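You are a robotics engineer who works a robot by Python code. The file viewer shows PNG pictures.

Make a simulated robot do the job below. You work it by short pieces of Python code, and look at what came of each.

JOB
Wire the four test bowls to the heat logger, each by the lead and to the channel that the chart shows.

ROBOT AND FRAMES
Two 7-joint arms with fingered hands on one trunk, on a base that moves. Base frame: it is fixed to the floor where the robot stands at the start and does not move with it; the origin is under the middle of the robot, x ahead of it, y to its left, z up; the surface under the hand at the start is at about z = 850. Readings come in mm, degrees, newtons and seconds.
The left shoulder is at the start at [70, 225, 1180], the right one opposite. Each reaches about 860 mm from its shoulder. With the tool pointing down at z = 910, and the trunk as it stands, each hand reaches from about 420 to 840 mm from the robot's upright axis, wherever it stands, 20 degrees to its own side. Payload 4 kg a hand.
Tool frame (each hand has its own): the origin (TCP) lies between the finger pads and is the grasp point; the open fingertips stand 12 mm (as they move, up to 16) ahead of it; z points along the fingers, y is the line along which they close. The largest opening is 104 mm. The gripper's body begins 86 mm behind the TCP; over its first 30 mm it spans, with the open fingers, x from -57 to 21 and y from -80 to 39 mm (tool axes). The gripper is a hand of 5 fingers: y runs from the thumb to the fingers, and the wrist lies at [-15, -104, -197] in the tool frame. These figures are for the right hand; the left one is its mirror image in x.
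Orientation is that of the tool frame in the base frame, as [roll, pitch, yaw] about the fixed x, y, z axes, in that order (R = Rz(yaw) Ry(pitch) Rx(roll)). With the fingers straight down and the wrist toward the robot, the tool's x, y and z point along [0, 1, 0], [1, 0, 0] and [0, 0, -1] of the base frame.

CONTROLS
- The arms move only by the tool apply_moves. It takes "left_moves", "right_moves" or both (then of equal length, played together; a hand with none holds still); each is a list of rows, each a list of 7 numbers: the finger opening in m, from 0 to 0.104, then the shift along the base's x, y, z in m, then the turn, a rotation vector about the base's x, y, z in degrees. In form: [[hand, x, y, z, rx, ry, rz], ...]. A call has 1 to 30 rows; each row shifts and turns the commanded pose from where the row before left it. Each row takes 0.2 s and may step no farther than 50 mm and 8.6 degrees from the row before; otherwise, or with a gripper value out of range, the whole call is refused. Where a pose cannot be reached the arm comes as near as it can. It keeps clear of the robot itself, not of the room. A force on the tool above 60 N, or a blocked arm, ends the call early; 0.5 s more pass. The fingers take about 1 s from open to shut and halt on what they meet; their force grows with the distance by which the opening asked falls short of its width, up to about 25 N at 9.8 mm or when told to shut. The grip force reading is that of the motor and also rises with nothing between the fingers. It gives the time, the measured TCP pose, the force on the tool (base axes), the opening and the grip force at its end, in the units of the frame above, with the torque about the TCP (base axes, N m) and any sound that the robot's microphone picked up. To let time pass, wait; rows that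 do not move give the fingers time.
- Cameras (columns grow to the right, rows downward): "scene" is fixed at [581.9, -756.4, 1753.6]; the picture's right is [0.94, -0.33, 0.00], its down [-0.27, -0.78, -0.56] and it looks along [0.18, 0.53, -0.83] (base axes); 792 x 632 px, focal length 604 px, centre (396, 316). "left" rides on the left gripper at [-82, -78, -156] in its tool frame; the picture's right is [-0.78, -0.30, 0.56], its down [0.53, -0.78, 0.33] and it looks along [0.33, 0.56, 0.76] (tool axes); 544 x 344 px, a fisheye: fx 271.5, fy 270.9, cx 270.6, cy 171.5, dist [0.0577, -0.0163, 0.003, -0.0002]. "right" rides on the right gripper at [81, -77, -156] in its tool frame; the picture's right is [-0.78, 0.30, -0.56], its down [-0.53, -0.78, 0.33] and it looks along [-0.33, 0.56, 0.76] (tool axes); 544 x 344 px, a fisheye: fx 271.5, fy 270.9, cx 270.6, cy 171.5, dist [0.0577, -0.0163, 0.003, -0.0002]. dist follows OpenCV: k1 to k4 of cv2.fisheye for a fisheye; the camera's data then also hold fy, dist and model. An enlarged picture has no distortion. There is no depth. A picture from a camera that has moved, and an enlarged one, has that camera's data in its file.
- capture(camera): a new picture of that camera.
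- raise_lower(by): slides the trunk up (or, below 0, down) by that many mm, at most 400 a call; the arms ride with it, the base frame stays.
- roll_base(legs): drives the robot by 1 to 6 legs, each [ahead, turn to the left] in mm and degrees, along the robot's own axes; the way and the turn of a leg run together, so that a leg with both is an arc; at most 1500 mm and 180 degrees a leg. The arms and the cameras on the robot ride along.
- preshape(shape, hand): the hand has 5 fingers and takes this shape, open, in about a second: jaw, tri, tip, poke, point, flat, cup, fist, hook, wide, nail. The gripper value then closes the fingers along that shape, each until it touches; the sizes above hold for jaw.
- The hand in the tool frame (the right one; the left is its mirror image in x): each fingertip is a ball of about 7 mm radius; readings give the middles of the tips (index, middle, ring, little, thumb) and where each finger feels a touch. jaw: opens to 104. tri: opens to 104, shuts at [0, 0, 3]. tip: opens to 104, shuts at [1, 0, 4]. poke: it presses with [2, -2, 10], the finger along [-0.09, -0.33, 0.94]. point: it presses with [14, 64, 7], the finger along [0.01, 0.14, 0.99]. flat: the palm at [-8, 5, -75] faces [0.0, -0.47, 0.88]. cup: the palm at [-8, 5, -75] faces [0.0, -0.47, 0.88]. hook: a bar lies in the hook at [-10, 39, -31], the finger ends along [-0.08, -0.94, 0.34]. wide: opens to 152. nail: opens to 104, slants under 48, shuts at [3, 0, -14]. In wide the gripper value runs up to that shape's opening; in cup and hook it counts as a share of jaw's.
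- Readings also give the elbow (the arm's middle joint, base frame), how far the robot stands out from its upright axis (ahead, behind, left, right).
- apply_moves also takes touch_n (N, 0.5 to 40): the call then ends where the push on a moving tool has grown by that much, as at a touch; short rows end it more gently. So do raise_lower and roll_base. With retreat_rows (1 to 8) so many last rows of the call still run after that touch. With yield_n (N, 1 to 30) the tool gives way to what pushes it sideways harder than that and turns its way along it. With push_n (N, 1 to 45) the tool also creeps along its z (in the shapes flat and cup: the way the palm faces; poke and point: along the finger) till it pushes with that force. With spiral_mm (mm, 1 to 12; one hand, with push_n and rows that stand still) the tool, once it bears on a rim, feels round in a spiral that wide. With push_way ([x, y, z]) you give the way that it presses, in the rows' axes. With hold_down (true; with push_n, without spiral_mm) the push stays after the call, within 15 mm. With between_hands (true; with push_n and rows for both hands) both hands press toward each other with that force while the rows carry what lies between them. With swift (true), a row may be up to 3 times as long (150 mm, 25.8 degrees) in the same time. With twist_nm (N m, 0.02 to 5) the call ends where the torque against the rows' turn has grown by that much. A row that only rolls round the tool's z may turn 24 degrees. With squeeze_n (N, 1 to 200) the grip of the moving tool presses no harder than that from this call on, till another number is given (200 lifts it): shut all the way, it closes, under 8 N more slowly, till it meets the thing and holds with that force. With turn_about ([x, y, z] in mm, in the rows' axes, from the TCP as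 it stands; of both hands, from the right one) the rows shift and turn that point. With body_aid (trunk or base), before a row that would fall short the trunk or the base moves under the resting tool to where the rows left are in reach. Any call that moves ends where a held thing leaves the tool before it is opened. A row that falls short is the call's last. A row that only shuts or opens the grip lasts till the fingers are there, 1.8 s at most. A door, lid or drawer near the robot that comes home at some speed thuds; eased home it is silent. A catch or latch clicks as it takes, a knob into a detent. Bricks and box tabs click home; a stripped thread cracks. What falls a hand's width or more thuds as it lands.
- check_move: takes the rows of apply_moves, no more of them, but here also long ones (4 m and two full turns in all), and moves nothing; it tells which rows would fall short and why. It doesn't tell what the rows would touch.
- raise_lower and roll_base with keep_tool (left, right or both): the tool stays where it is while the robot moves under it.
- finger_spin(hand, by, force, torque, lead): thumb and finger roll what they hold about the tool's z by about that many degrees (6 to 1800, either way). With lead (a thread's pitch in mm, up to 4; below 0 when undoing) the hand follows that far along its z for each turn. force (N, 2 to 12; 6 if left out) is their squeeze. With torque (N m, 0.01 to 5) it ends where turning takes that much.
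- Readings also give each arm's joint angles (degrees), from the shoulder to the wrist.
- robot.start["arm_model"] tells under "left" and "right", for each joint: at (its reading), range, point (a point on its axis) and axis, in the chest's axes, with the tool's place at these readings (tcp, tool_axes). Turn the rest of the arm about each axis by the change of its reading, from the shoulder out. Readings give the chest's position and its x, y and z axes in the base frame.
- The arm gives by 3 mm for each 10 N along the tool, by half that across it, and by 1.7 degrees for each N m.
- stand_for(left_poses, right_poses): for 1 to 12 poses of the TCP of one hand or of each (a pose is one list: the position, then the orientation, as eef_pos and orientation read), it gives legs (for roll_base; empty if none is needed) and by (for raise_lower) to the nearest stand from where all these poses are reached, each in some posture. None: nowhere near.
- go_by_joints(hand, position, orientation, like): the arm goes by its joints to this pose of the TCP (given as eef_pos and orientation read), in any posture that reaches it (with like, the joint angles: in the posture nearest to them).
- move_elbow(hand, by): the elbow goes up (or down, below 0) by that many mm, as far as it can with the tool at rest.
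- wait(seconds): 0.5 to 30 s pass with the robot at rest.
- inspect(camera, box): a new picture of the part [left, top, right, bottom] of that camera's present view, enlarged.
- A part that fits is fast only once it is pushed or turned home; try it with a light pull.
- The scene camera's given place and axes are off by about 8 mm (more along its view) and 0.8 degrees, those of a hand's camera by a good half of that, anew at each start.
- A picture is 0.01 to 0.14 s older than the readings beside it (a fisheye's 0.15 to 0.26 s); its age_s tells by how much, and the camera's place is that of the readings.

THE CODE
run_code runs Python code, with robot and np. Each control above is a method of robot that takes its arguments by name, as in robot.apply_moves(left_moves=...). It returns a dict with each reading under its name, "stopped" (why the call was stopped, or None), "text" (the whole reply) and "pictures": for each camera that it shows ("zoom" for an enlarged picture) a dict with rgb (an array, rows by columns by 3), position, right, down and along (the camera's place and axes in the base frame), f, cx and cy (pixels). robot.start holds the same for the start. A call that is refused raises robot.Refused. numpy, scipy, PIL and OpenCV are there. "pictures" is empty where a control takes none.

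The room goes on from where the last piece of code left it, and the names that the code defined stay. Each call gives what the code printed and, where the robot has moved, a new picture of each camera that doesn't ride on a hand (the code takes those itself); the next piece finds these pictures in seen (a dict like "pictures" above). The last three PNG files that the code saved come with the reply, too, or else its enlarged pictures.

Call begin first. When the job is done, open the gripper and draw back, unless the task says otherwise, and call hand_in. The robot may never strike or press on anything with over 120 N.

Request:
begin()

```text
The code runs in /workdir/runs/start0.
time_s: 0.0
left_eef_pos: [618.9, 116.7, 1195.7]
left_orientation: [180.0, 0.0, 90.0]
left_ft_force: [0.2, -0.1, -0.6]
left_moment: [0.0, 0.02, -0.02]
left_gripper_width: 103.9
left_grasp_force: 0.1
left_shape: jaw
left_fingertips: [[-6.0, 58.1, 3.2], [11.7, 58.8, 4.2], [27.7, 59.6, 0.3], [42.5, 57.4, -19.5], [0.6, -58.6, 2.0]]
left_joint angles: [94.4, 24.1, -56.8, 84.2, 57.9, -103.1, 47.6]
left_elbow: [374.3, 344.3, 1212.2]
right_eef_pos: [509.7, -253.8, 1181.3]
right_orientation: [-180.0, 0.0, 89.9]
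right_ft_force: [-0.9, -0.2, -0.7]
right_moment: [0.0, -0.02, 0.01]
right_gripper_width: 103.6
right_grasp_force: 0.1
right_shape: jaw
right_fingertips: [[5.8, 58.0, 2.7], [-10.9, 58.3, 3.9], [-28.0, 58.2, -0.2], [-42.9, 57.0, -18.8], [0.4, -58.6, 2.4]]
right_joint angles: [84.1, 50.3, -42.5, 111.8, -110.8, 109.5, -133.3]
right_elbow: [292.4, -470.9, 1170.1]
trunk travel left (down, up): [-675.0, 265.0]
robot x, y, heading: [-0.4, -2.0, -0.1]
stands out: [695.0, 270.0, 424.0, 551.0]
chest position: [-0.8, -0.4, 1179.7]
chest axes: [[1.0, 0.0, -0.0002], [0.0, 1.0, 0.0001], [0.0002, -0.0001, 1.0]]
at 0 s; pictures: scene
```

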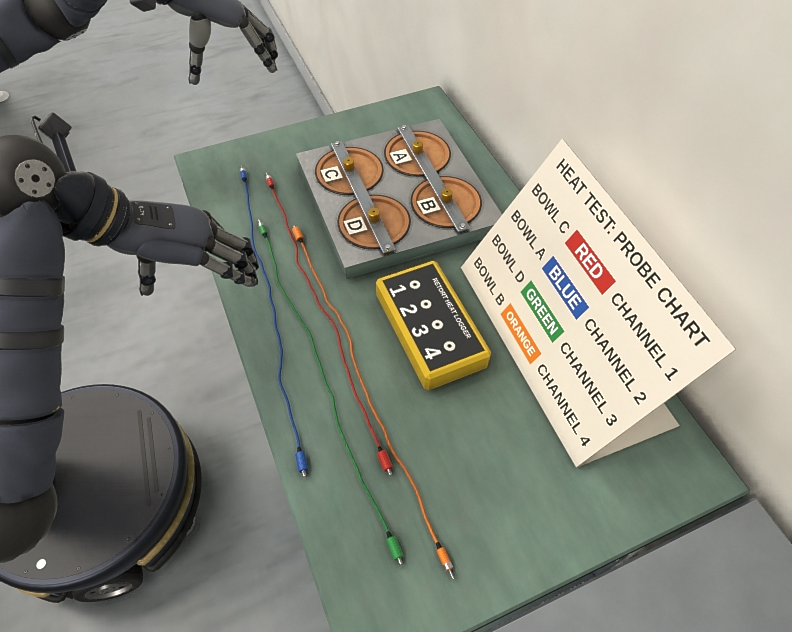

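```python
from PIL import Image
def save(p,name):
    Image.fromarray(np.asarray(p['rgb']).astype('uint8')).save(name)
print(robot.start.keys())
print(robot.start['arm_model'])
s=robot.start['pictures']['scene']; print({k:v for k,v in s.items() if k!='rgb'})
for i,b in enumerate([[290,105,510,280],[210,150,340,260],[270,420,480,600]]):
    r=robot.inspect(camera='scene',box=b)
    save(r['pictures']['zoom'],f'z{i}.png')
print(r['text'])
```

```text
dict_keys(['stopped', 'text', 'time_s', 'left_eef_pos', 'left_orientation', 'left_ft_force', 'left_moment', 'left_gripper_width', 'left_grasp_force', 'left_shape', 'left_fingertips', 'left_joint angles', 'left_elbow', 'right_eef_pos', 'right_orientation', 'right_ft_force', 'right_moment', 'right_gripper_width', 'right_grasp_force', 'right_shape', 'right_fingertips', 'right_joint angles', 'right_elbow', 'trunk travel left (down, up)', 'robot x, y, heading', 'stands out', 'chest position', 'chest axes', 'pictures', 'arm_model'])
{'left': {'at': [94.35, 24.06, -56.78, 84.2, 57.87, -103.07, 47.56], 'range': [[-66.0, 170.0], [-23.0, 147.0], [-147.0, 147.0], [2.0, 144.0], [-164.0, 164.0], [-115.0, 115.0], [-172.0, 172.0]], 'point': [[69.8, 155.1, 0.1], [69.8, 225.1, 0.1], [159.9, 265.4, 6.9], [376.2, 344.3, 34.4], [432.3, 282.7, 91.8], [514.2, 131.1, 213.3], [547.3, 131.1, 169.4]], 'axis': [[0.0, -1.0, 0.0001], [-0.0761, 0.0001, 0.9971], [-0.9105, -0.4076, -0.0695], [0.2863, -0.5003, -0.8172], [-0.3888, 0.7188, -0.5763], [-0.5893, -0.6748, -0.4442], [-0.602, 0.0, 0.7985]], 'slides': [False, False, False, False, False, False, False], 'tcp': [618.7, 116.1, 16.1], 'tool_axes': [[0.0, 1.0, -0.0001], [1.0, 0.0, 0.0002], [0.0002, -0.0001, -1.0]]}, 'right': {'at': [84.09, 50.26, -42.49, 111.76, -110.82, 109.55, -133.28], 'range': [[-66.0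, 170.0], [-23.0, 147.0], [-147.0, 147.0], [2.0, 144.0], [-164.0, 164.0], [-115.0, 115.0], [-172.0, 172.0]], 'point': [[69.8, -154.9, 0.1], [69.8, -224.9, 0.1], [132.7, -301.0, -6.4], [291.5, -470.0, -7.9], [338.9, -413.1, 60.9], [405.1, -268.4, 199.2], [438.2, -268.4, 155.3]], 'axis': [[0.0, -1.0, 0.0001], [-0.1027, -0.0001, -0.9947], [0.6359, -0.769, -0.0656], [-0.4947, -0.4714, 0.7302], [0.3145, 0.6861, 0.656], [-0.5815, 0.6855, -0.4382], [0.6019, 0.0, -0.7986]], 'slides': [False, False, False, False, False, False, False], 'tcp': [509.6, -253.4, 2.0], 'tool_axes': [[-0.0002, 1.0, -0.0001], [1.0, 0.0002, 0.0001], [0.0001, -0.0001, -1.0]]}}
{'position': array([ 581.9, -756.4, 1753.6]), 'right': array([ 0.9449, -0.3275,  0.    ]), 'down': array([-0.2706, -0.7807, -0.5633]), 'along': array([ 0.1845,  0.5322, -0.8263]), 'f': 604.5, 'cx': 396.0, 'cy': 316.0, 'age_s': 0.045}
3.51 times; it has an f, cx and cy of its own
at 0 s; pictures: z0.png, z1.png, z2.png
```

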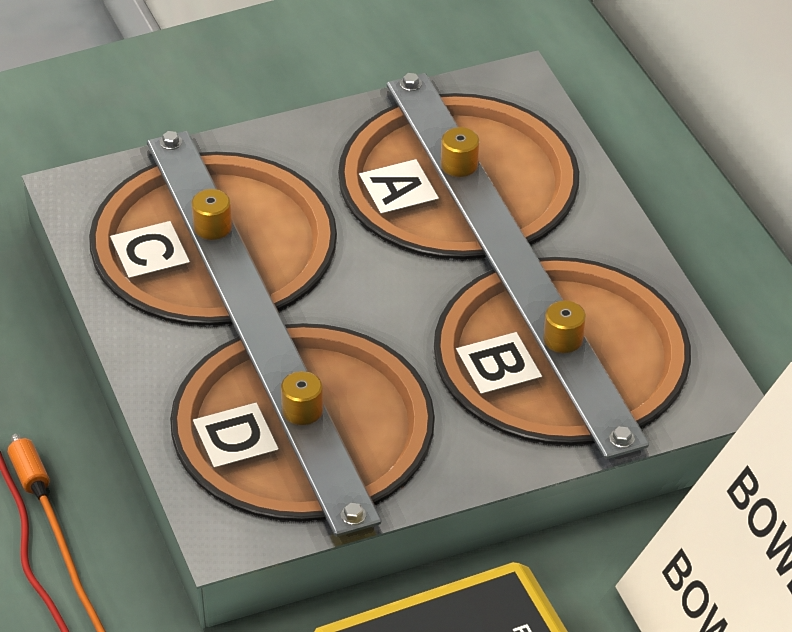

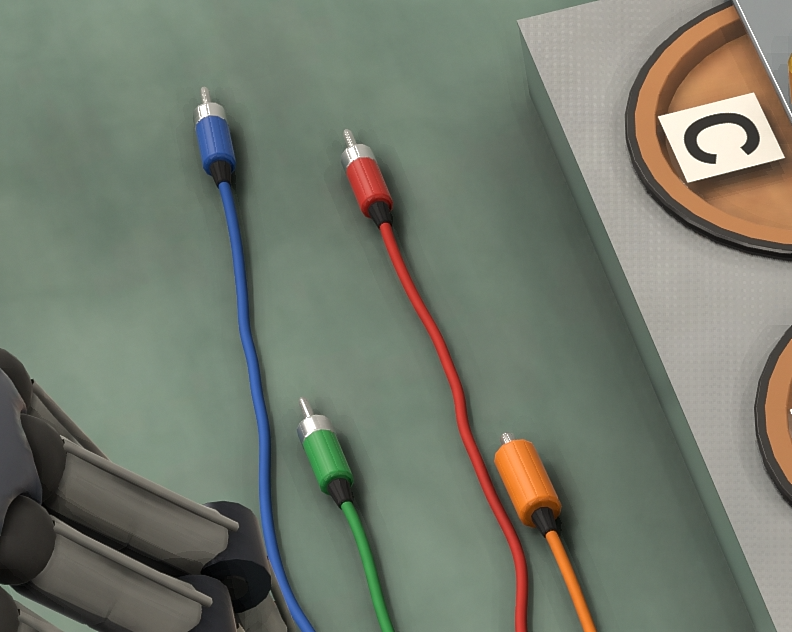

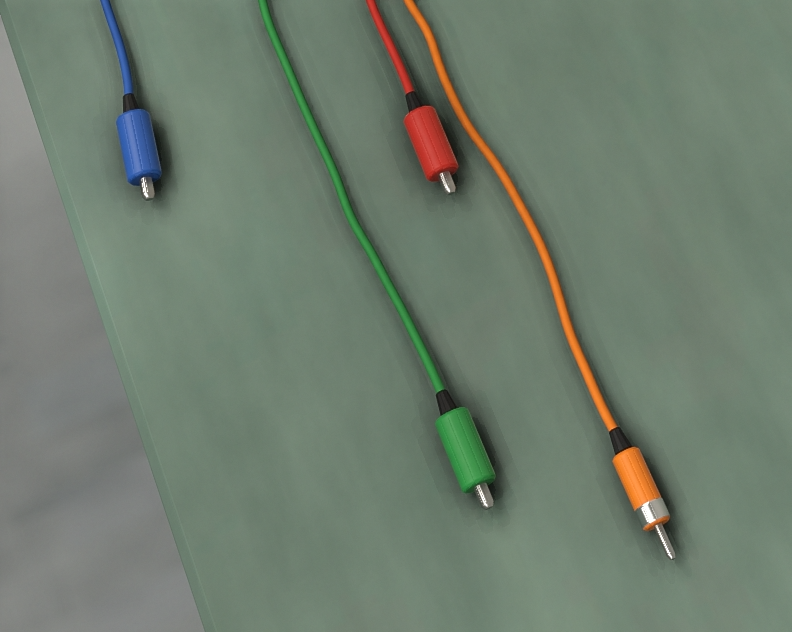

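```python
r=robot.inspect(camera='scene',box=[360,250,510,400]); save(r['pictures']['zoom'],'z0.png')
for c in ['left','right']:
    r=robot.capture(camera=c); save(r['pictures'][c],c+'.png'); print({k:v for k,v in r['pictures'][c].items() if k!='rgb'})
S=robot.start['pictures']['scene']
def ray(p,u,v):
    if 'dist' in p and p.get('dist') is not None:
        import cv2
        K=np.array([[p['f'],0,p['cx']],[0,p.get('fy',p['f']),p['cy']],[0,0,1.]])
        q=cv2.fisheye.undistortPoints(np.array([[[u,v]]],float),K,np.array(p['dist'],float))[0,0]
        x,y=q
    else:
        x=(u-p['cx'])/p['f'];y=(v-p['cy'])/p.get('fy',p['f'])
    d=x*np.array(p['right'])+y*np.array(p['down'])+np.array(p['along'])
    return np.array(p['position'],float),d/np.linalg.norm(d)
def onz(p,u,v,z):
    o,d=ray(p,u,v); return o+d*(z-o[2])/d[2]
for n,(u,v) in dict(bP=(243,174),rP=(269,181),gP=(263,229),oPl=(297,233),bPl=(302,461),rPl=(384,459),gPl=(395,548),oP=(445,557),tabl=(175,155),tab2=(441,87),tab3=(750,493),tab4=(330,630)).items():
    print(n,onz(S,u,v,856).round(0))
for n,(u,v) in dict(A=(418,143),B=(447,192),C=(349,160),D=(374,212)).items(): print(n,onz(S,u,v,915).round(0))
for n,(u,v) in dict(c1=(414,285),c2=(426,304),c3=(437,325),c4=(449,346)).items(): print(n,onz(S,u,v,885).round(0))
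```

```text
{'position': array([ 541.1,   34.7, 1352.9]), 'right': array([-0.2973, -0.7758, -0.5566]), 'down': array([-0.7765,  0.5356, -0.3319]), 'along': array([ 0.5556,  0.3336, -0.7617]), 'f': 271.5, 'cx': 270.6, 'cy': 171.5, 'fy': 270.9, 'dist': array([ 0.0577, -0.0163,  0.003 , -0.0002]), 'model': 'fisheye', 'age_s': 0.198}
{'position': array([ 431.1, -173.1, 1337.8]), 'right': array([ 0.2938, -0.7775,  0.5561]), 'down': array([-0.7779, -0.5325, -0.3336]), 'along': array([ 0.5555, -0.3345, -0.7612]), 'f': 271.5, 'cx': 270.6, 'cy': 171.5, 'fy': 270.9, 'dist': array([ 0.0577, -0.0163,  0.003 , -0.0002]), 'model': 'fisheye', 'age_s': 0.193}
bP [593. 276. 856.]
rP [641. 237. 856.]
gP [601. 107. 856.]
oPl [662.  74. 856.]
bPl [ 556. -387.  856.]
rPl [ 677. -425.  856.]
gPl [ 650. -556.  856.]
oP [ 713. -590.  856.]
tabl [464. 385. 856.]
tab2 [1105.  420.  856.]
tab3 [1178. -655.  856.]
tab4 [ 534. -626.  856.]
A [956. 181. 915.]
B [959.  28. 915.]
C [805. 179. 915.]
D [808.  24. 915.]
c1 [ 829. -144.  885.]
c2 [ 834. -190.  885.]
c3 [ 836. -238.  885.]
c4 [ 840. -284.  885.]
at 0 s; pictures: z0.png, left.png, right.png
```

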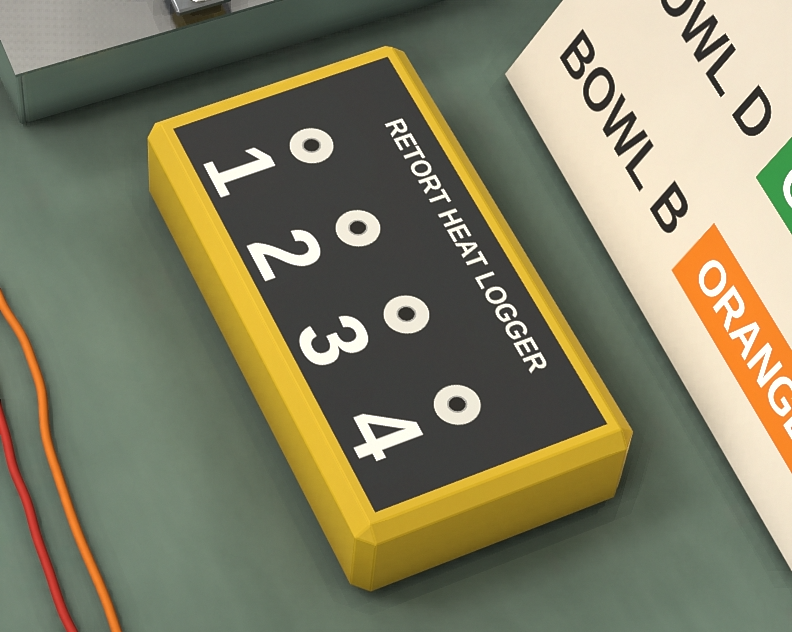

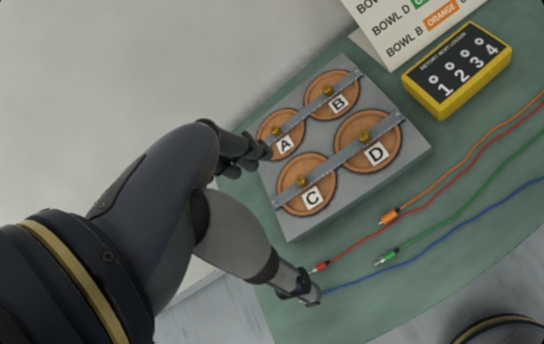

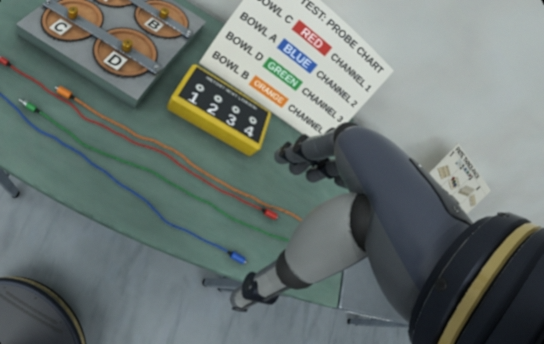

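```python
r=robot.inspect(camera='right',box=[420,130,510,220]); save(r['pictures']['zoom'],'z0.png')
for sh in ['tri','nail','tip']:
    r=robot.preshape(shape=sh,hand='right'); print(sh,r['right_gripper_width'],r['right_fingertips'])
    for w in [0.035,0.016]:
        r=robot.apply_moves(right_moves=[[w,0,0,0,0,0,0]]*2); print(sh,r['right_gripper_width'],r['right_fingertips'])
print(r['text'])
r=robot.capture(camera='right'); save(r['pictures']['right'],'right.png')
r=robot.inspect(camera='scene',box=[90,160,290,320]); save(r['pictures']['zoom'],'z1.png')
```

```text
tri 102.0 [[7.9, 58.1, 3.2], [-8.7, 58.7, 3.9], [-25.4, -6.9, -51.7], [-37.2, -6.8, -54.9], [0.4, -58.6, 2.4]]
tri 34.2 [[9.1, 24.1, 4.2], [-8.5, 24.1, 4.3], [-23.8, -6.8, -55.2], [-36.7, -8.1, -61.8], [0.1, -24.4, 3.2]]
tri 17.1 [[8.1, 14.6, 5.0], [-9.5, 14.4, 3.6], [-25.3, -7.2, -56.1], [-36.7, -8.1, -61.8], [-0.5, -15.1, 2.0]]
nail 98.1 [[1.9, 58.3, 2.2], [-9.2, -3.4, -44.3], [-25.3, -7.2, -56.1], [-37.1, -8.5, -61.7], [0.5, -58.7, 2.4]]
nail 34.6 [[1.4, 24.0, -12.7], [-9.0, -4.3, -47.2], [-25.3, -7.2, -56.1], [-37.1, -8.5, -61.7], [2.2, -25.2, -14.7]]
nail 16.2 [[2.8, 13.4, -14.2], [-9.0, -4.3, -47.2], [-25.3, -7.2, -56.1], [-36.1, -7.7, -62.2], [3.5, -16.4, -15.3]]
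tip 91.9 [[-0.5, 55.5, 2.8], [-9.0, -4.3, -47.2], [-25.3, -7.2, -56.1], [-36.1, -7.7, -62.2], [0.9, -56.9, 2.6]]
tip 35.0 [[0.6, 23.7, 4.2], [-9.0, -4.3, -47.2], [-25.3, -7.2, -56.1], [-36.1, -7.7, -62.2], [-0.4, -24.7, 3.3]]
tip 16.1 [[0.0, 14.9, 3.6], [-8.0, -4.1, -46.7], [-25.3, -7.2, -56.1], [-37.6, -8.4, -61.7], [-0.6, -15.2, 2.2]]
time_s: 13.9
left_eef_pos: [618.9, 116.7, 1195.7]
left_orientation: [180.0, 0.0, 90.0]
left_ft_force: [0.6, -0.1, 1.2]
left_mean force: [0.11, -0.01, 0.1]
left_moment: [-0.02, 0.01, 0.0]
left_gripper_width: 103.9
left_grasp_force: 0.1
left_shape: jaw
left_fingertips: [[-6.0, 58.1, 3.2], [11.7, 58.8, 4.2], [27.7, 59.6, 0.3], [42.5, 57.4, -19.5], [0.6, -58.6, 2.0]]
left_joint angles: [94.4, 24.1, -56.8, 84.2, 57.9, -103.1, 47.6]
left_elbow: [374.3, 344.3, 1212.2]
right_eef_pos: [509.7, -253.8, 1181.3]
right_orientation: [-180.0, 0.0, 89.9]
right_ft_force: [0.7, 0.5, -0.5]
right_mean force: [0.09, 0.06, -0.09]
right_moment: [0.0, 0.0, 0.02]
right_gripper_width: 16.1
right_grasp_force: 0.1
right_shape: tip
right_fingertips: [[0.0, 14.9, 3.6], [-8.0, -4.1, -46.7], [-25.3, -7.2, -56.1], [-37.6, -8.4, -61.7], [-0.6, -15.2, 2.2]]
right_joint angles: [84.1, 50.3, -42.5, 111.8, -110.8, 109.5, -133.3]
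right_elbow: [292.4, -470.9, 1170.1]
right joints allow a turn about the tool's z of: [130.0, -30.0]
trunk travel left (down, up): [-675.0, 265.0]
robot x, y, heading: [-0.4, -2.0, -0.1]
stands out: [695.0, 270.0, 424.0, 551.0]
chest position: [-0.8, -0.4, 1179.7]
chest axes: [[1.0, 0.0, -0.0002], [0.0, 1.0, 0.0001], [0.0002, -0.0001, 1.0]]
at 14 s; pictures: scene, z0.png, right.png, z1.png
```

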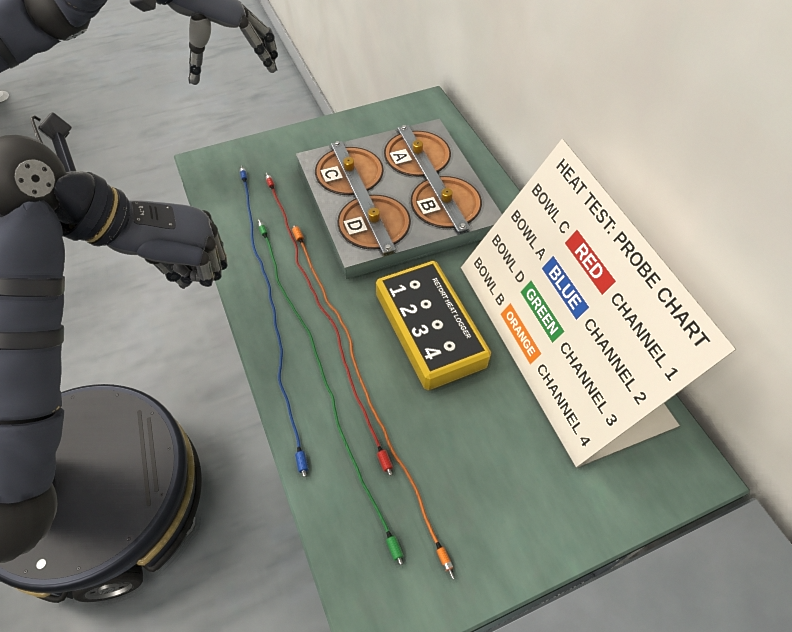

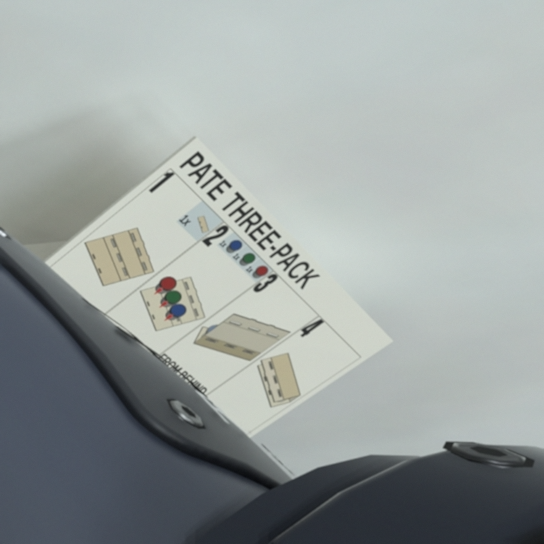

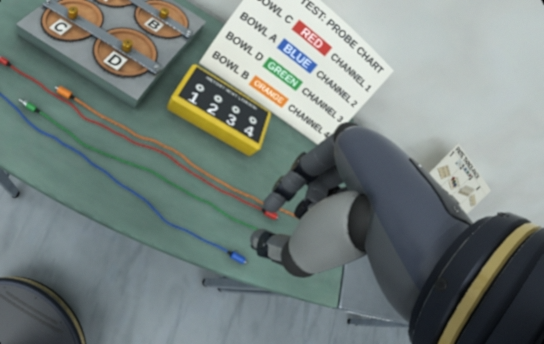

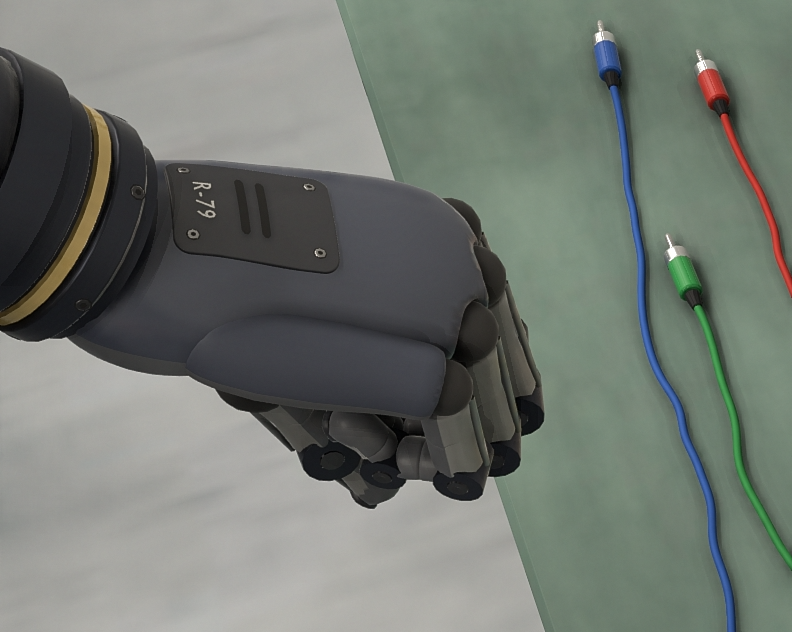

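```python
import time, cv2, pickle
from scipy.spatial.transform import Rotation as Rot
from scipy.optimize import least_squares
np.set_printoptions(suppress=True,precision=2,linewidth=160)
ST={'r':r}
def upd(r):
    if 'right_eef_pos' in r: ST['r']=r
    return r
def rd(): return upd(robot.wait(seconds=0.5))
def pose(h,r=None):
    r=r or ST['r']; return np.array(r[h+'_eef_pos'],float),Rot.from_euler('xyz',r[h+'_orientation'],degrees=True).as_matrix()
def eul(R): return Rot.from_matrix(R).as_euler('xyz',degrees=True).tolist()
def Rz(a): return Rot.from_euler('z',a,degrees=True).as_matrix()
def Ry(a): return Rot.from_euler('y',a,degrees=True).as_matrix()
def Rx(a): return Rot.from_euler('x',a,degrees=True).as_matrix()
R0=np.array([[0,1,0],[1,0,0],[0,0,-1.]]).T
SG={'right':1,'left':-1}
def Rtool(h,yaw,tilt):
    # tilt>0: index side down (insertion); tilt<0: little finger side down (pick); yaw about vertical
    return Rz(yaw)@R0@Ry(-SG[h]*tilt)
def proj(p,X):
    X=np.atleast_2d(X)-np.array(p['position']); M=np.array([p['right'],p['down'],p['along']]); c=X@M.T
    if p.get('dist') is not None:
        rr=np.hypot(c[:,0],c[:,1]); th=np.arctan2(rr,c[:,2]); k=p['dist']
        td=th*(1+k[0]*th**2+k[1]*th**4+k[2]*th**6+k[3]*th**8); s=td/np.maximum(rr,1e-9)
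        return np.c_[p['f']*c[:,0]*s+p['cx'],p['fy']*c[:,1]*s+p['cy']]
    return np.c_[p['f']*c[:,0]/c[:,2]+p['cx'],p.get('fy',p['f'])*c[:,1]/c[:,2]+p['cy']]
AM=robot.start['arm_model']
def fk(h,q):
    m=AM[h]; R=np.eye(3); t=np.zeros(3); pts=[]
    for i in range(7):
        a=np.array(m['axis'][i]);a/=np.linalg.norm(a); p=np.array(m['point'][i])
        pts.append(R@p+t)
        Ri=Rot.from_rotvec(a*np.radians(q[i]-m['at'][i])).as_matrix()
        t=R@(p-Ri@p)+t; R=R@Ri
    return R@np.array(m['tcp'])+t,R@np.array(m['tool_axes']).T,np.array(pts)
def ik(h,P,R,base=(0,0,0),cz=1180,q0=None,n=6,seed=0):
    Rb=Rz(base[2]); Pc=Rb.T@(np.array(P)-np.array([base[0],base[1],cz])); Rc=Rb.T@R
    rg=np.array(AM[h]['range']); mid=rg.mean(1); half=(rg[:,1]-rg[:,0])/2; out=[]
    rs=np.random.RandomState(seed)
    for k in range(n):
        qi=np.clip(np.array(q0,float),rg[:,0]+1,rg[:,1]-1) if (q0 is not None and k==0) else mid+half*rs.uniform(-.7,.7,7)
        def f(q):
            p,Rr,_=fk(h,q); return np.r_[(p-Pc),300*Rot.from_matrix(Rr@Rc.T).as_rotvec(),1.0*((q-mid)/half)**3]
        s=least_squares(f,qi,bounds=(rg[:,0],rg[:,1]),max_nfev=60)
        if np.linalg.norm(s.fun[:6])<1.5:
            marg=np.minimum(s.x-rg[:,0],rg[:,1]-s.x).min(); pts=fk(h,s.x)[2]@Rb.T+np.array([base[0],base[1],cz])
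            if not any(np.abs(s.x-o[1]).max()<8 for o in out): out.append((marg,s.x,pts))
    return sorted(out,key=lambda o:-o[0])
for h in ['right','left']:
    print(h,Rtool(h,0,-35)[:,2],Rtool(h,0,55)[:,2])
t=time.time()
for lab,h,P,R,b in [('pick oPl','right',(662,74,862),Rtool('right',0,-35),(100,0,0)),
  ('ins4 y0','right',(840,-284,912),Rtool('right',0,55),(100,0,0)),
  ('ins4 y45','right',(840,-284,912),Rtool('right',45,55),(100,0,0)),
  ('ins4 y90','right',(840,-284,912),Rtool('right',90,55),(100,0,0)),
  ('insA y45','right',(956,181,945),Rtool('right',45,55),(150,0,20)),
  ('insA y90','right',(956,181,945),Rtool('right',90,55),(150,0,20)),
  ('pick bP','right',(593,276,862),Rtool('right',0,-35),(100,0,20)),
  ('pick oP','left',(713,-590,862),Rtool('left',0,-35),(100,0,-40)),
  ('pick rPl','left',(677,-425,862),Rtool('left',0,-35),(100,0,-30)),
  ]:
    print(lab)
    for m,q,pts in ik(h,P,R,b): print('   ',round(m),q.round(0),'elbow',pts[3].round(0),'wrist',pts[5].round(0))
print(time.time()-t)
```

```text
right [ 0.    0.57 -0.82] [ 0.   -0.82 -0.57]
left [ 0.   -0.57 -0.82] [ 0.    0.82 -0.57]
pick oPl
    43 [ 47.  20. -64.  97.  27. -57.  81.] elbow [ 407. -319.  970.] wrist [ 558.  -51. 1015.]
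    39 [ 41.  16. -56.  97.  25. -60.  73.] elbow [ 388. -302.  944.] wrist [ 558.  -51. 1015.]
    14 [  63.   24.  -85.   97. -150.   49.  -82.] elbow [ 446. -340. 1040.] wrist [ 558.  -51. 1015.]
ins4 y0
    34 [ 62.  12. -56.  53. -10. -81.  15.] elbow [ 462. -279. 1036.] wrist [ 736. -131. 1037.]
    25 [ 53.   2. -27.  53. -35. -76.   2.] elbow [ 444. -230.  996.] wrist [ 736. -131. 1037.]
    20 [ 51.  -3. -15.  53. -45. -72.  -3.] elbow [ 438. -203.  987.] wrist [ 736. -131. 1037.]
    1 [ 50. -12.   4.  53. 119.  64. 171.] elbow [ 430. -158.  988.] wrist [ 736. -131. 1037.]
ins4 y45
    62 [ 60.  40. -69.  82.  15. -46.  -3.] elbow [ 402. -425. 1056.] wrist [ 658. -250. 1037.]
    58 [ 49.  35. -50.  82.  13. -49. -18.] elbow [ 389. -403. 1008.] wrist [ 658. -250. 1037.]
    49 [ 40.  26. -30.  82.   9. -51. -34.] elbow [ 378. -361.  962.] wrist [ 658. -250. 1037.]
    0 [106. -21. 147.  82. -13. -35. 162.] elbow [ 474. -117. 1250.] wrist [ 658. -250. 1037.]
ins4 y90
    63 [ 60.  46. -62.  65. -65.  35.  59.] elbow [ 384. -449. 1065.] wrist [ 687. -388. 1037.]
    63 [ 52.  42. -46.  65. -79.  42.  63.] elbow [ 380. -434. 1034.] wrist [ 687. -388. 1037.]
    56 [  45.   34.  -24.   65.   85.  -53. -116.] elbow [ 380. -400.  995.] wrist [ 687. -388. 1037.]
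    50 [  59.   46.  -61.   65.  114.  -36. -120.] elbow [ 384. -449. 1064.] wrist [ 687. -388. 1037.]
    1 [ 97.  -6. 134.  65. -52. -75. 171.] elbow [ 499. -207. 1205.] wrist [ 687. -388. 1037.]
insA y45
    13 [ 77. -10. -75.  20.   9. -54.  10.] elbow [ 561.   -7. 1112.] wrist [ 774.  215. 1070.]
    10 [ 72. -13. -45.  20. -18. -53.   3.] elbow [ 552.    0. 1096.] wrist [ 774.  215. 1070.]
    0 [ 69. -23.  17.  21. 106.  45. 172.] elbow [ 525.   29. 1088.] wrist [ 773.  214. 1071.]
insA y90
    38 [ 64.  15. -56.  55.  42. -34. -52.] elbow [ 595. -153. 1051.] wrist [ 803.   77. 1070.]
    33 [ 59.  10. -40.  55.  35. -39. -63.] elbow [ 578. -132. 1023.] wrist [ 803.   77. 1070.]
    27 [  66.   16.  -59.   55. -137.   33.  129.] elbow [ 597. -156. 1056.] wrist [ 803.   77. 1070.]
pick bP
    33 [ 42.  10. -63.  98.   5. -75. 100.] elbow [ 468. -150.  941.] wrist [ 489.  151. 1015.]
    8 [  81.   13. -109.   98. -156.   64.  -37.] elbow [ 563. -132. 1121.] wrist [ 489.  151. 1015.]
    5 [  73.   15. -100.   98. -159.   67.  -45.] elbow [ 556. -145. 1084.] wrist [ 489.  151. 1015.]
pick oP
pick rPl
    24 [ 60.   1. -68.  61.  15. -59. 106.] elbow [ 518.    6. 1020.] wrist [ 573. -300. 1015.]
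    22 [  81.    2. -107.   61. -142.   49.  -50.] elbow [ 551.   -8. 1120.] wrist [ 573. -300. 1015.]
    15 [  74.    3.  -95.   61. -149.   53.  -57.] elbow [ 548.    2. 1087.] wrist [ 573. -300. 1015.]
10.822015523910522
at 14 s; pictures: none, as the robot has not moved
```

```python
W={'right':0.030,'left':0.030}
def rows_to(h,P=None,R=None,w=None,step=35,astep=6,frm=None):
    p0,Rr=frm or pose(h)
    P=p0 if P is None else np.array(P,float); R=Rr if R is None else R
    w=W[h] if w is None else w
    d=P-p0; rv=Rot.from_matrix(R@Rr.T).as_rotvec(degrees=True)
    n=int(max(1,np.ceil(np.linalg.norm(d)/step),np.ceil(np.linalg.norm(rv)/astep)))
    return [[w,*(d/n/1000).tolist(),*(rv/n).tolist()] for _ in range(n)]
def brief(h,r=None):
    r=r or ST['r']
    print(h,'pos',r[h+'_eef_pos'],'ori',r[h+'_orientation'],'F',r.get(h+'_mean force',r[h+'_ft_force']),'w',r[h+'_gripper_width'],'g',r[h+'_grasp_force'],'q',np.round(r[h+'_joint angles']).tolist(),'elb',np.round(r[h+'_elbow']).tolist(),'stop',r['stopped'])
def extra(r):
    known=('time_s','left_','right_','trunk travel','robot x','stands out','chest ','left joints','right joints')
    ls=[l for l in r['text'].split('\n') if not l.startswith(known)]
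    if ls: print('  >>',' | '.join(ls))
def play(h,rows,**kw):
    for i in range(0,len(rows),30):
        r=upd(robot.apply_moves(**{h+'_moves':rows[i:i+30]},**kw)); extra(r)
        if r['stopped']: print('STOPPED',r['stopped']); break
    return r
def move(h,P=None,R=None,w=None,step=35,astep=6,quiet=False,**kw):
    if w is not None: W[h]=w
    r=play(h,rows_to(h,P,R,w,step,astep),**kw)
    p,Rr=pose(h)
    e=0 if P is None else np.linalg.norm(p-P); ea=0 if R is None else np.degrees(Rot.from_matrix(R@Rr.T).magnitude())
    if not quiet or e>3 or ea>2: brief(h); print('   err',round(e,1),round(ea,1))
    return r
def chk(h,wps):
    rows=[];frm=pose(h)
    for P,R in wps:
        rows+=rows_to(h,P,R,None,1e4,1e4,frm); frm=(np.array(P,float),R)
    t=robot.check_move(**{h+'_moves':rows})['text']; print('CHECK',t); return t
def cap(c,name=None,scale=1):
    r=robot.capture(camera=c); p=r['pictures'][c]; p['r']=ST['r']; p['cam']=c
    if name:
        im=Image.fromarray(np.asarray(p['rgb']).astype('uint8'))
        if scale!=1: im=im.resize((int(im.width*scale),int(im.height*scale)),Image.LANCZOS)
        im.save(name)
    return p
def zoom(c,box,name=None):
    r=robot.inspect(camera=c,box=[int(round(b)) for b in box]); p=r['pictures']['zoom']; p['r']=ST['r']; p['cam']=c
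    if name: save(p,name)
    return p
def zoomat(c,X,half=45,name=None,asp=1.0,p=None):
    p=p or cap(c); u,v=proj(p,X)[0]; H,Wd=p['rgb'].shape[:2]
    hx=half*asp; u=np.clip(u,hx,Wd-hx); v=np.clip(v,half,H-half)
    return zoom(c,[u-hx,v-half,u+hx,v+half],name)
rd()
upd(robot.preshape(shape='tip',hand='left'))
r=upd(robot.roll_base(legs=[[100,0]])); print(r['robot x, y, heading'],r['stopped'])
chk('right',[((720,-200,1040),Rtool('right',30,10))])
chk('left',[((760,170,1090),Rtool('left',-10,0))])
```

```text
[102.8, -3.0, -0.3] None
CHECK every row is in reach
right fingertips at the last pose, as now bent (base frame): [[734.0, -193.0, 1036.0], [717.0, -201.0, 1087.0], [722.0, -216.0, 1098.0], [726.0, -226.0, 1107.0], [707.0, -208.0, 1037.0]]
CHECK every row is in reach
left fingertips at the last pose, as now bent (base frame): [[818.0, 159.0, 1088.0], [759.0, 179.0, 1137.0], [758.0, 195.0, 1145.0], [758.0, 206.0, 1152.0], [702.0, 180.0, 1088.0]]
at 19 s; pictures: scene
```

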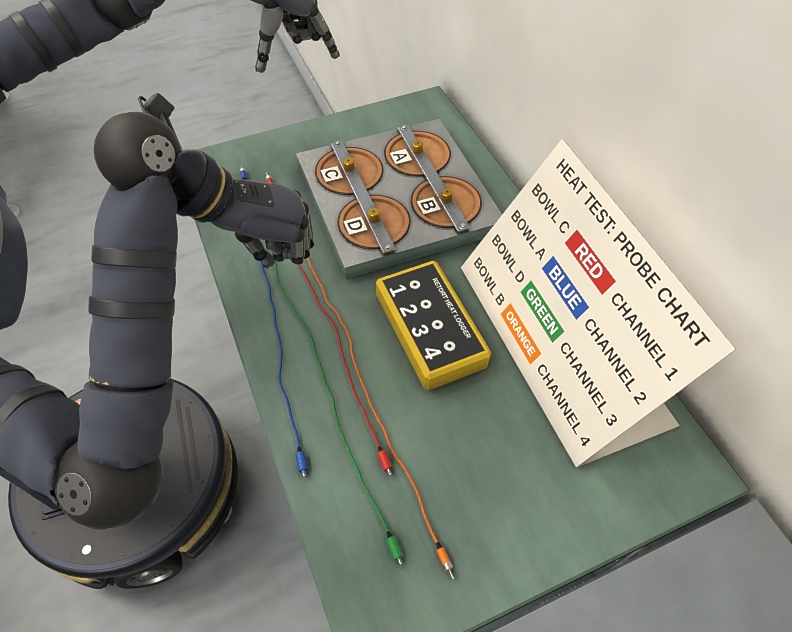

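```python
def base(): return tuple(ST['r']['robot x, y, heading'])
def cz(): return ST['r']['chest position'][2]
P=(640,-230,1130);R=Rtool('right',30,15)
sol=ik('right',P,R,base(),cz(),q0=[70,40,-60,95,30,-70,20],n=4)
for m,q,pts in sol: print(round(m),q.round(0),pts[3].round(0))
q=[s for s in sol if s[1][5]<0 and abs(s[1][4])<100][0][1]
r=upd(robot.go_by_joints(hand='right',position=list(P),orientation=eul(R),like=q.tolist())); extra(r); brief('right')
move('right',(730,-230,1020),Rtool('right',30,15),w=0.03)
rd()
p=cap('right','right.png',2)
```

```text
31 [106.  57. -83. 113.  78. -78.  23.] [ 360. -494. 1237.]
30 [ 94.  55. -68. 113.  74. -85.  21.] [ 374. -489. 1202.]
right pos [638.6, -229.9, 1129.6] ori [-179.9, 15.2, 119.9] F [0.4, 0.4, -0.8] w 16.6 g 0.1 q [103.0, 57.0, -79.0, 113.0, 76.0, -79.0, 22.0] elb [361.0, -492.0, 1229.0] stop None
right pos [732.1, -229.8, 1022.3] ori [180.0, 14.8, 120.0] F [-0.1, 0.0, 0.1] w 29.8 g 0.1 q [94.0, 50.0, -87.0, 97.0, 68.0, -64.0, 17.0] elb [399.0, -463.0, 1188.0] stop None
   err 3.1 0.2
at 32 s; pictures: scene, right.png
```

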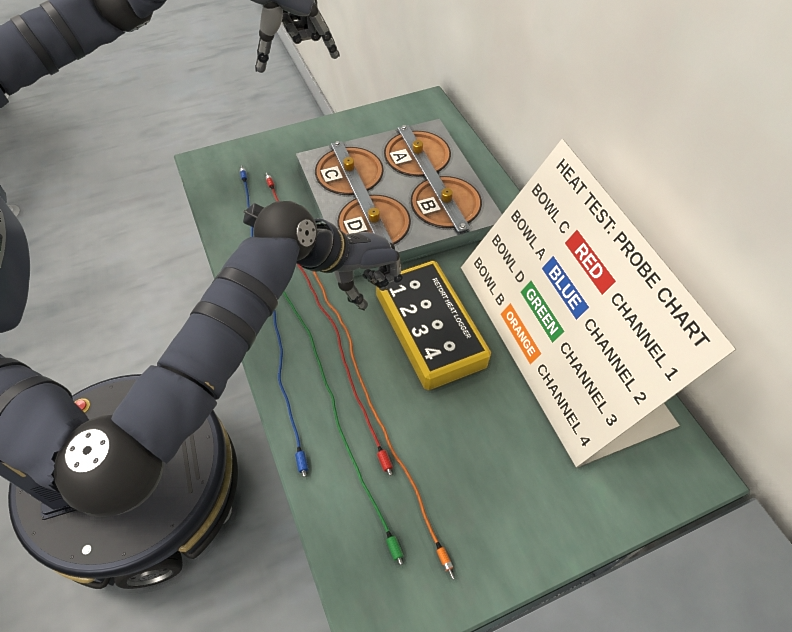

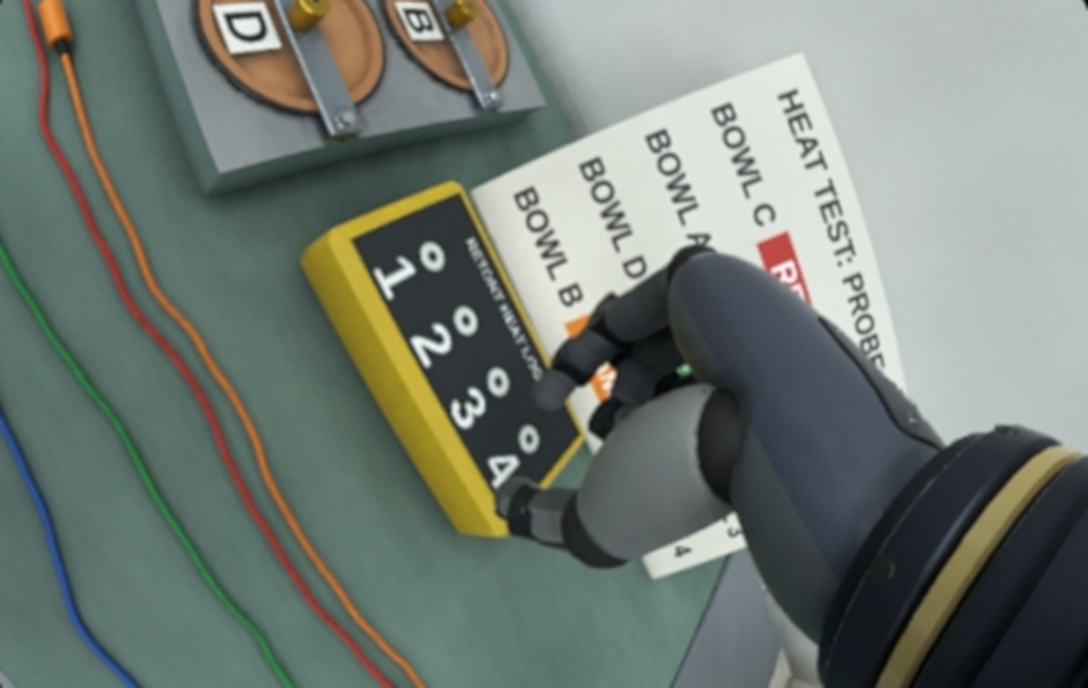

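```python
CH0=np.array([[829,-144,885],[834,-190,885],[836,-238,885],[840,-284,885.]])
print(proj(p,CH0))
z=zoom('right',[190,105,290,240],'z0.png')
print({k:v for k,v in z.items() if k not in('rgb','r')},z['rgb'].shape)
print({k:v for k,v in p.items() if k not in('rgb','r')})
z2=zoom('right',[130,0,260,70],'z1.png')
print({k:v for k,v in z2.items() if k not in('rgb','r')},z2['rgb'].shape)
brief('right')
```

```text
[[208.09 128.87]
 [225.01 160.66]
 [240.7  193.32]
 [256.07 221.97]]
{'position': array([ 604. , -165.4, 1151.2]), 'right': array([ 0.56, -0.38,  0.74]), 'down': array([-0.37, -0.91, -0.18]), 'along': array([ 0.74, -0.17, -0.65]), 'f': 1046.0, 'cx': 395.9, 'cy': 267.7, 'age_s': 0.167, 'cam': 'right'} (544, 544, 3)
{'position': array([ 604.1, -165.5, 1151.2]), 'right': array([ 0.56, -0.38,  0.74]), 'down': array([-0.37, -0.91, -0.18]), 'along': array([ 0.74, -0.17, -0.65]), 'f': 271.5, 'cx': 270.6, 'cy': 171.5, 'fy': 270.9, 'dist': array([ 0.06, -0.02,  0.  , -0.  ]), 'model': 'fisheye', 'age_s': 0.186, 'cam': 'right'}
{'position': array([ 604. , -165.4, 1151.2]), 'right': array([ 0.56, -0.38,  0.74]), 'down': array([-0.37, -0.91, -0.18]), 'along': array([ 0.74, -0.17, -0.65]), 'f': 902.8, 'cx': 580.6, 'cy': 802.9, 'age_s': 0.182, 'cam': 'right'} (544, 544, 3)
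right pos [731.1, -228.1, 1020.7] ori [179.8, 14.8, 119.9] F [0.17, 0.13, 0.11] w 29.8 g 0.2 q [93.0, 50.0, -87.0, 97.0, 68.0, -64.0, 17.0] elb [400.0, -465.0, 1187.0] stop None
at 35 s; pictures: z0.png, z1.png
```

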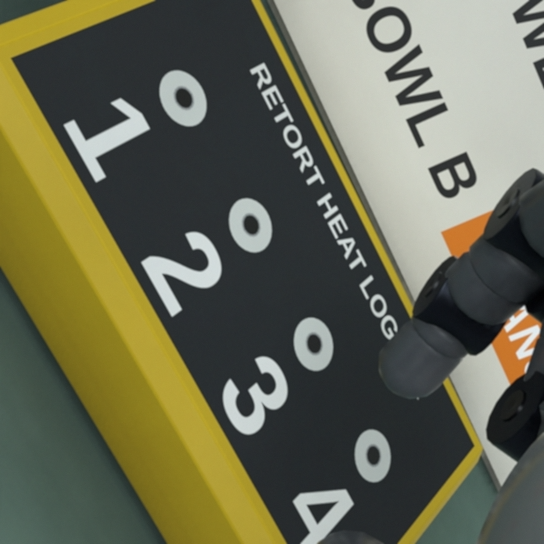

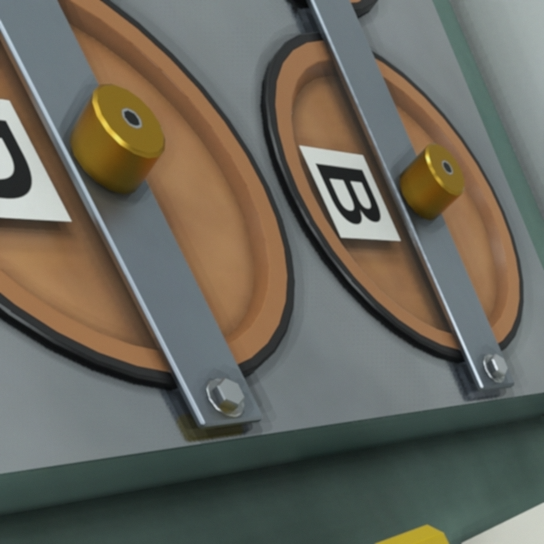

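```python
from scipy import ndimage as ndi
PTS={'1':[831,-146,886],'2':[834,-191,886],'3':[837,-237,886],'4':[840,-283,886],'A':[956,181,915],'B':[959,28,915],'C':[805,179,915],'D':[808,24,915]}
PTS={k:np.array(v,float) for k,v in PTS.items()}
CAL={'right':np.zeros(6),'left':np.zeros(6),'scene':np.zeros(6)}
def corr(p,cal=None):
    c=(cal or CAL)[p['cam']]; M=np.array([p['right'],p['down'],p['along']]).T
    U,_,Vt=np.linalg.svd(M); M=U@Vt
    M2=M@Rot.from_rotvec(c[3:],degrees=True).as_matrix()
    q=dict(p); q['position']=np.array(p['position'])+M@c[:3]; q['right'],q['down'],q['along']=M2.T; return q
def holes(z,X,kind,tol=22):
    zc=corr(z); uv=proj(zc,X)[0]; o=np.array(zc['position']); dist=np.linalg.norm(X-o); s=z['f']/np.dot(X-o,zc['along'])
    rgb=np.asarray(z['rgb']).astype(float); g=ndi.gaussian_filter(rgb.mean(2),0.8)
    out=[]
    if kind=='ring': m=g>0.5*(np.percentile(g,99)+np.percentile(g,20))
    else: m=(rgb[...,0]-rgb[...,2]>0.45*rgb[...,0])&(rgb[...,1]>0.62*rgb[...,0])&(rgb[...,0]>60)
    hl=ndi.binary_fill_holes(m)&~m; lab,n=ndi.label(hl)
    for i in range(1,n+1):
        mm=lab==i; a=mm.sum(); rr=np.sqrt(a/np.pi)/s
        if not 1.3<rr<6: continue
        ys,xs=np.nonzero(mm); c=np.array([xs.mean(),ys.mean()])
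        C=np.cov(xs,ys); fill=a/(4*np.pi*np.sqrt(max(np.linalg.det(C),1e-6)))
        if fill<0.93: continue
        if np.linalg.norm(c-uv)/s<tol: out.append((np.linalg.norm(c-uv),c+0.5,rr))
    return sorted(out,key=lambda t:t[0])[0] if out else None
OBS=[]
def survey(c,keys,tag,tol=22):
    p=cap(c); pc=corr(p); H,Wd=p['rgb'].shape[:2]; got=[]
    for k in keys:
        if np.dot(PTS[k]-pc['position'],pc['along'])<50: continue
        u,v=proj(pc,PTS[k])[0]
        if not(12<u<Wd-12 and 12<v<H-12): continue
        hf=45 if c!='scene' else 52
        u=np.clip(u,hf,Wd-hf); v=np.clip(v,hf,H-hf)
        z=zoom(c,[u-hf,v-hf,u+hf,v+hf])
        d=holes(z,PTS[k],'ring' if k in '1234' else 'brass',tol)
        if d: OBS.append(dict(k=k,z=z,uv=d[1],tag=tag,cam=c)); got.append((k,round(d[2],1),(d[1]-proj(corr(z),PTS[k])[0]).round(0).tolist()))
    print(tag,c,got); return p
survey('right','1234ABCD','r0'); survey('scene','1234ABCD','s0')
def sheet(obs,name,hs=50,cols=8):
    t=[]
    for o in obs:
        im=np.pad(np.asarray(o['z']['rgb']).astype('uint8'),((hs,hs),(hs,hs),(0,0))); u,v=np.round(o['uv']-0.5).astype(int)
        a=im[v:v+2*hs,u:u+2*hs].copy(); a[hs,hs-3:hs+4]=(255,0,0); a[hs-3:hs+4,hs]=(255,0,0); t.append(a)
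    while len(t)%cols: t.append(np.zeros_like(t[0]))
    Image.fromarray(np.vstack([np.hstack(t[i:i+cols]) for i in range(0,len(t),cols)])).save(name)
sheet(OBS,'sheet.png')
```

```text
r0 right [('1', np.float64(3.1), [36.0, -7.0]), ('2', np.float64(3.0), [43.0, -4.0]), ('3', np.float64(3.0), [47.0, -7.0]), ('4', np.float64(3.0), [49.0, -10.0])]
s0 scene [('1', np.float64(3.2), [-4.0, -5.0]), ('2', np.float64(3.3), [-1.0, -0.0]), ('3', np.float64(3.4), [2.0, 2.0]), ('4', np.float64(3.5), [4.0, 4.0]), ('A', np.float64(2.5), [-2.0, 0.0]), ('B', np.float64(2.6), [1.0, -2.0]), ('C', np.float64(2.5), [-4.0, 4.0]), ('D', np.float64(2.6), [-1.0, -2.0])]
at 48 s; pictures: sheet.png
```

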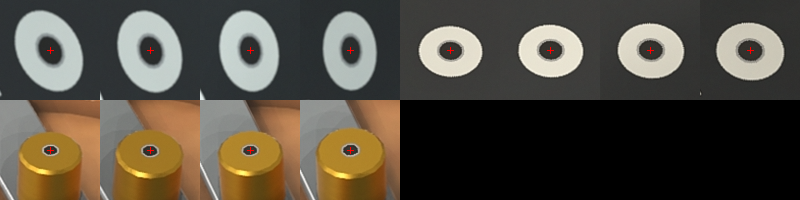

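```python
move('left',(600,420,1200),Rtool('left',20,10),w=0.03)
views=[((760,-250,1000),50,35),((770,-170,1000),80,25),((720,-120,1030),60,-5),((740,-60,1030),20,-15),((760,20,1040),40,10),((790,60,1040),75,20),((780,-20,1030),85,0),((700,-150,1050),10,-20)]
for i,(P,y,t) in enumerate(views):
    R=Rtool('right',y,t)
    tx=robot.check_move(right_moves=rows_to('right',P,R,None,1e4,1e4))['text']
    if 'every row' not in tx: print('skip',i,tx[:200]); continue
    move('right',P,R,quiet=True); rd()
    survey('right','1234ABCD',f'r{i+1}')
sheet(OBS,'sheet.png',cols=10)
```

```text
left pos [600.1, 420.4, 1201.2] ori [179.9, -9.7, 109.9] F [0.1, 0.7, -0.1] w 26.1 g 0.1 q [102.0, 68.0, -63.0, 104.0, 67.0, -109.0, 41.0] elb [309.0, 523.0, 1215.0] stop None
   err 1.3 0.3
right pos [761.4, -254.7, 996.7] ori [179.9, 35.0, 139.9] F [-0.5, -0.4, 0.3] w 29.8 g 0.1 q [89.0, 53.0, -91.0, 99.0, 56.0, -49.0, -3.0] elb [389.0, -479.0, 1178.0] stop None
   err 5.9 0.1
r1 right [('1', np.float64(2.7), [47.0, 8.0]), ('2', np.float64(2.7), [54.0, 13.0]), ('3', np.float64(2.6), [59.0, 11.0]), ('4', np.float64(2.7), [62.0, 7.0]), ('B', np.float64(2.3), [-21.0, -17.0])]
r2 right [('1', np.float64(2.9), [48.0, 6.0]), ('2', np.float64(3.1), [51.0, 13.0]), ('3', np.float64(3.2), [53.0, 13.0]), ('A', np.float64(2.4), [-20.0, -14.0]), ('B', np.float64(2.2), [-13.0, -23.0]), ('C', np.float64(2.4), [-21.0, 0.0]), ('D', np.float64(2.3), [-7.0, -5.0])]
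r3 right [('2', np.float64(3.5), [36.0, -4.0]), ('3', np.float64(3.5), [42.0, -3.0]), ('A', np.float64(2.4), [20.0, 19.0]), ('C', np.float64(2.6), [-19.0, 3.0]), ('D', np.float64(2.6), [-8.0, -16.0])]
right pos [737.9, -57.4, 1031.1] ori [180.0, -15.1, 109.7] F [0.2, 0.5, -0.1] w 29.8 g 0.0 q [100.0, 33.0, -98.0, 86.0, 87.0, -50.0, 42.0] elb [456.0, -388.0, 1225.0] stop None
   err 3.5 0.3
r4 right [('A', np.float64(2.6), [-31.0, -4.0]), ('B', np.float64(2.6), [-37.0, -21.0]), ('C', np.float64(2.9), [-17.0, 6.0]), ('D', np.float64(2.8), [-24.0, -22.0])]
r5 right [('1', np.float64(3.2), [34.0, -5.0]), ('A', np.float64(2.5), [-33.0, -24.0]), ('C', np.float64(2.9), [-22.0, -7.0]), ('D', np.float64(2.8), [-14.0, -44.0])]
r6 right [('B', np.float64(4.9), [19.0, 70.0]), ('C', np.float64(2.7), [-8.0, -7.0]), ('D', np.float64(2.8), [24.0, -39.0])]
right pos [780.6, -18.4, 1033.0] ori [179.9, 0.1, 175.0] F [-0.3, -0.4, -0.8] w 29.8 g 0.0 q [92.0, 7.0, -79.0, 34.0, 113.0, -78.0, -60.0] elb [503.0, -245.0, 1193.0] stop None
   err 3.5 0.1
r7 right [('C', np.float64(2.6), [-17.0, -10.0]), ('D', np.float64(2.8), [11.0, -31.0])]
r8 right [('A', np.float64(2.7), [-23.0, 7.0]), ('B', np.float64(2.6), [-29.0, -4.0]), ('C', np.float64(3.0), [-7.0, 13.0]), ('D', np.float64(2.8), [-15.0, -4.0])]
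at 71 s; pictures: scene, sheet.png
```

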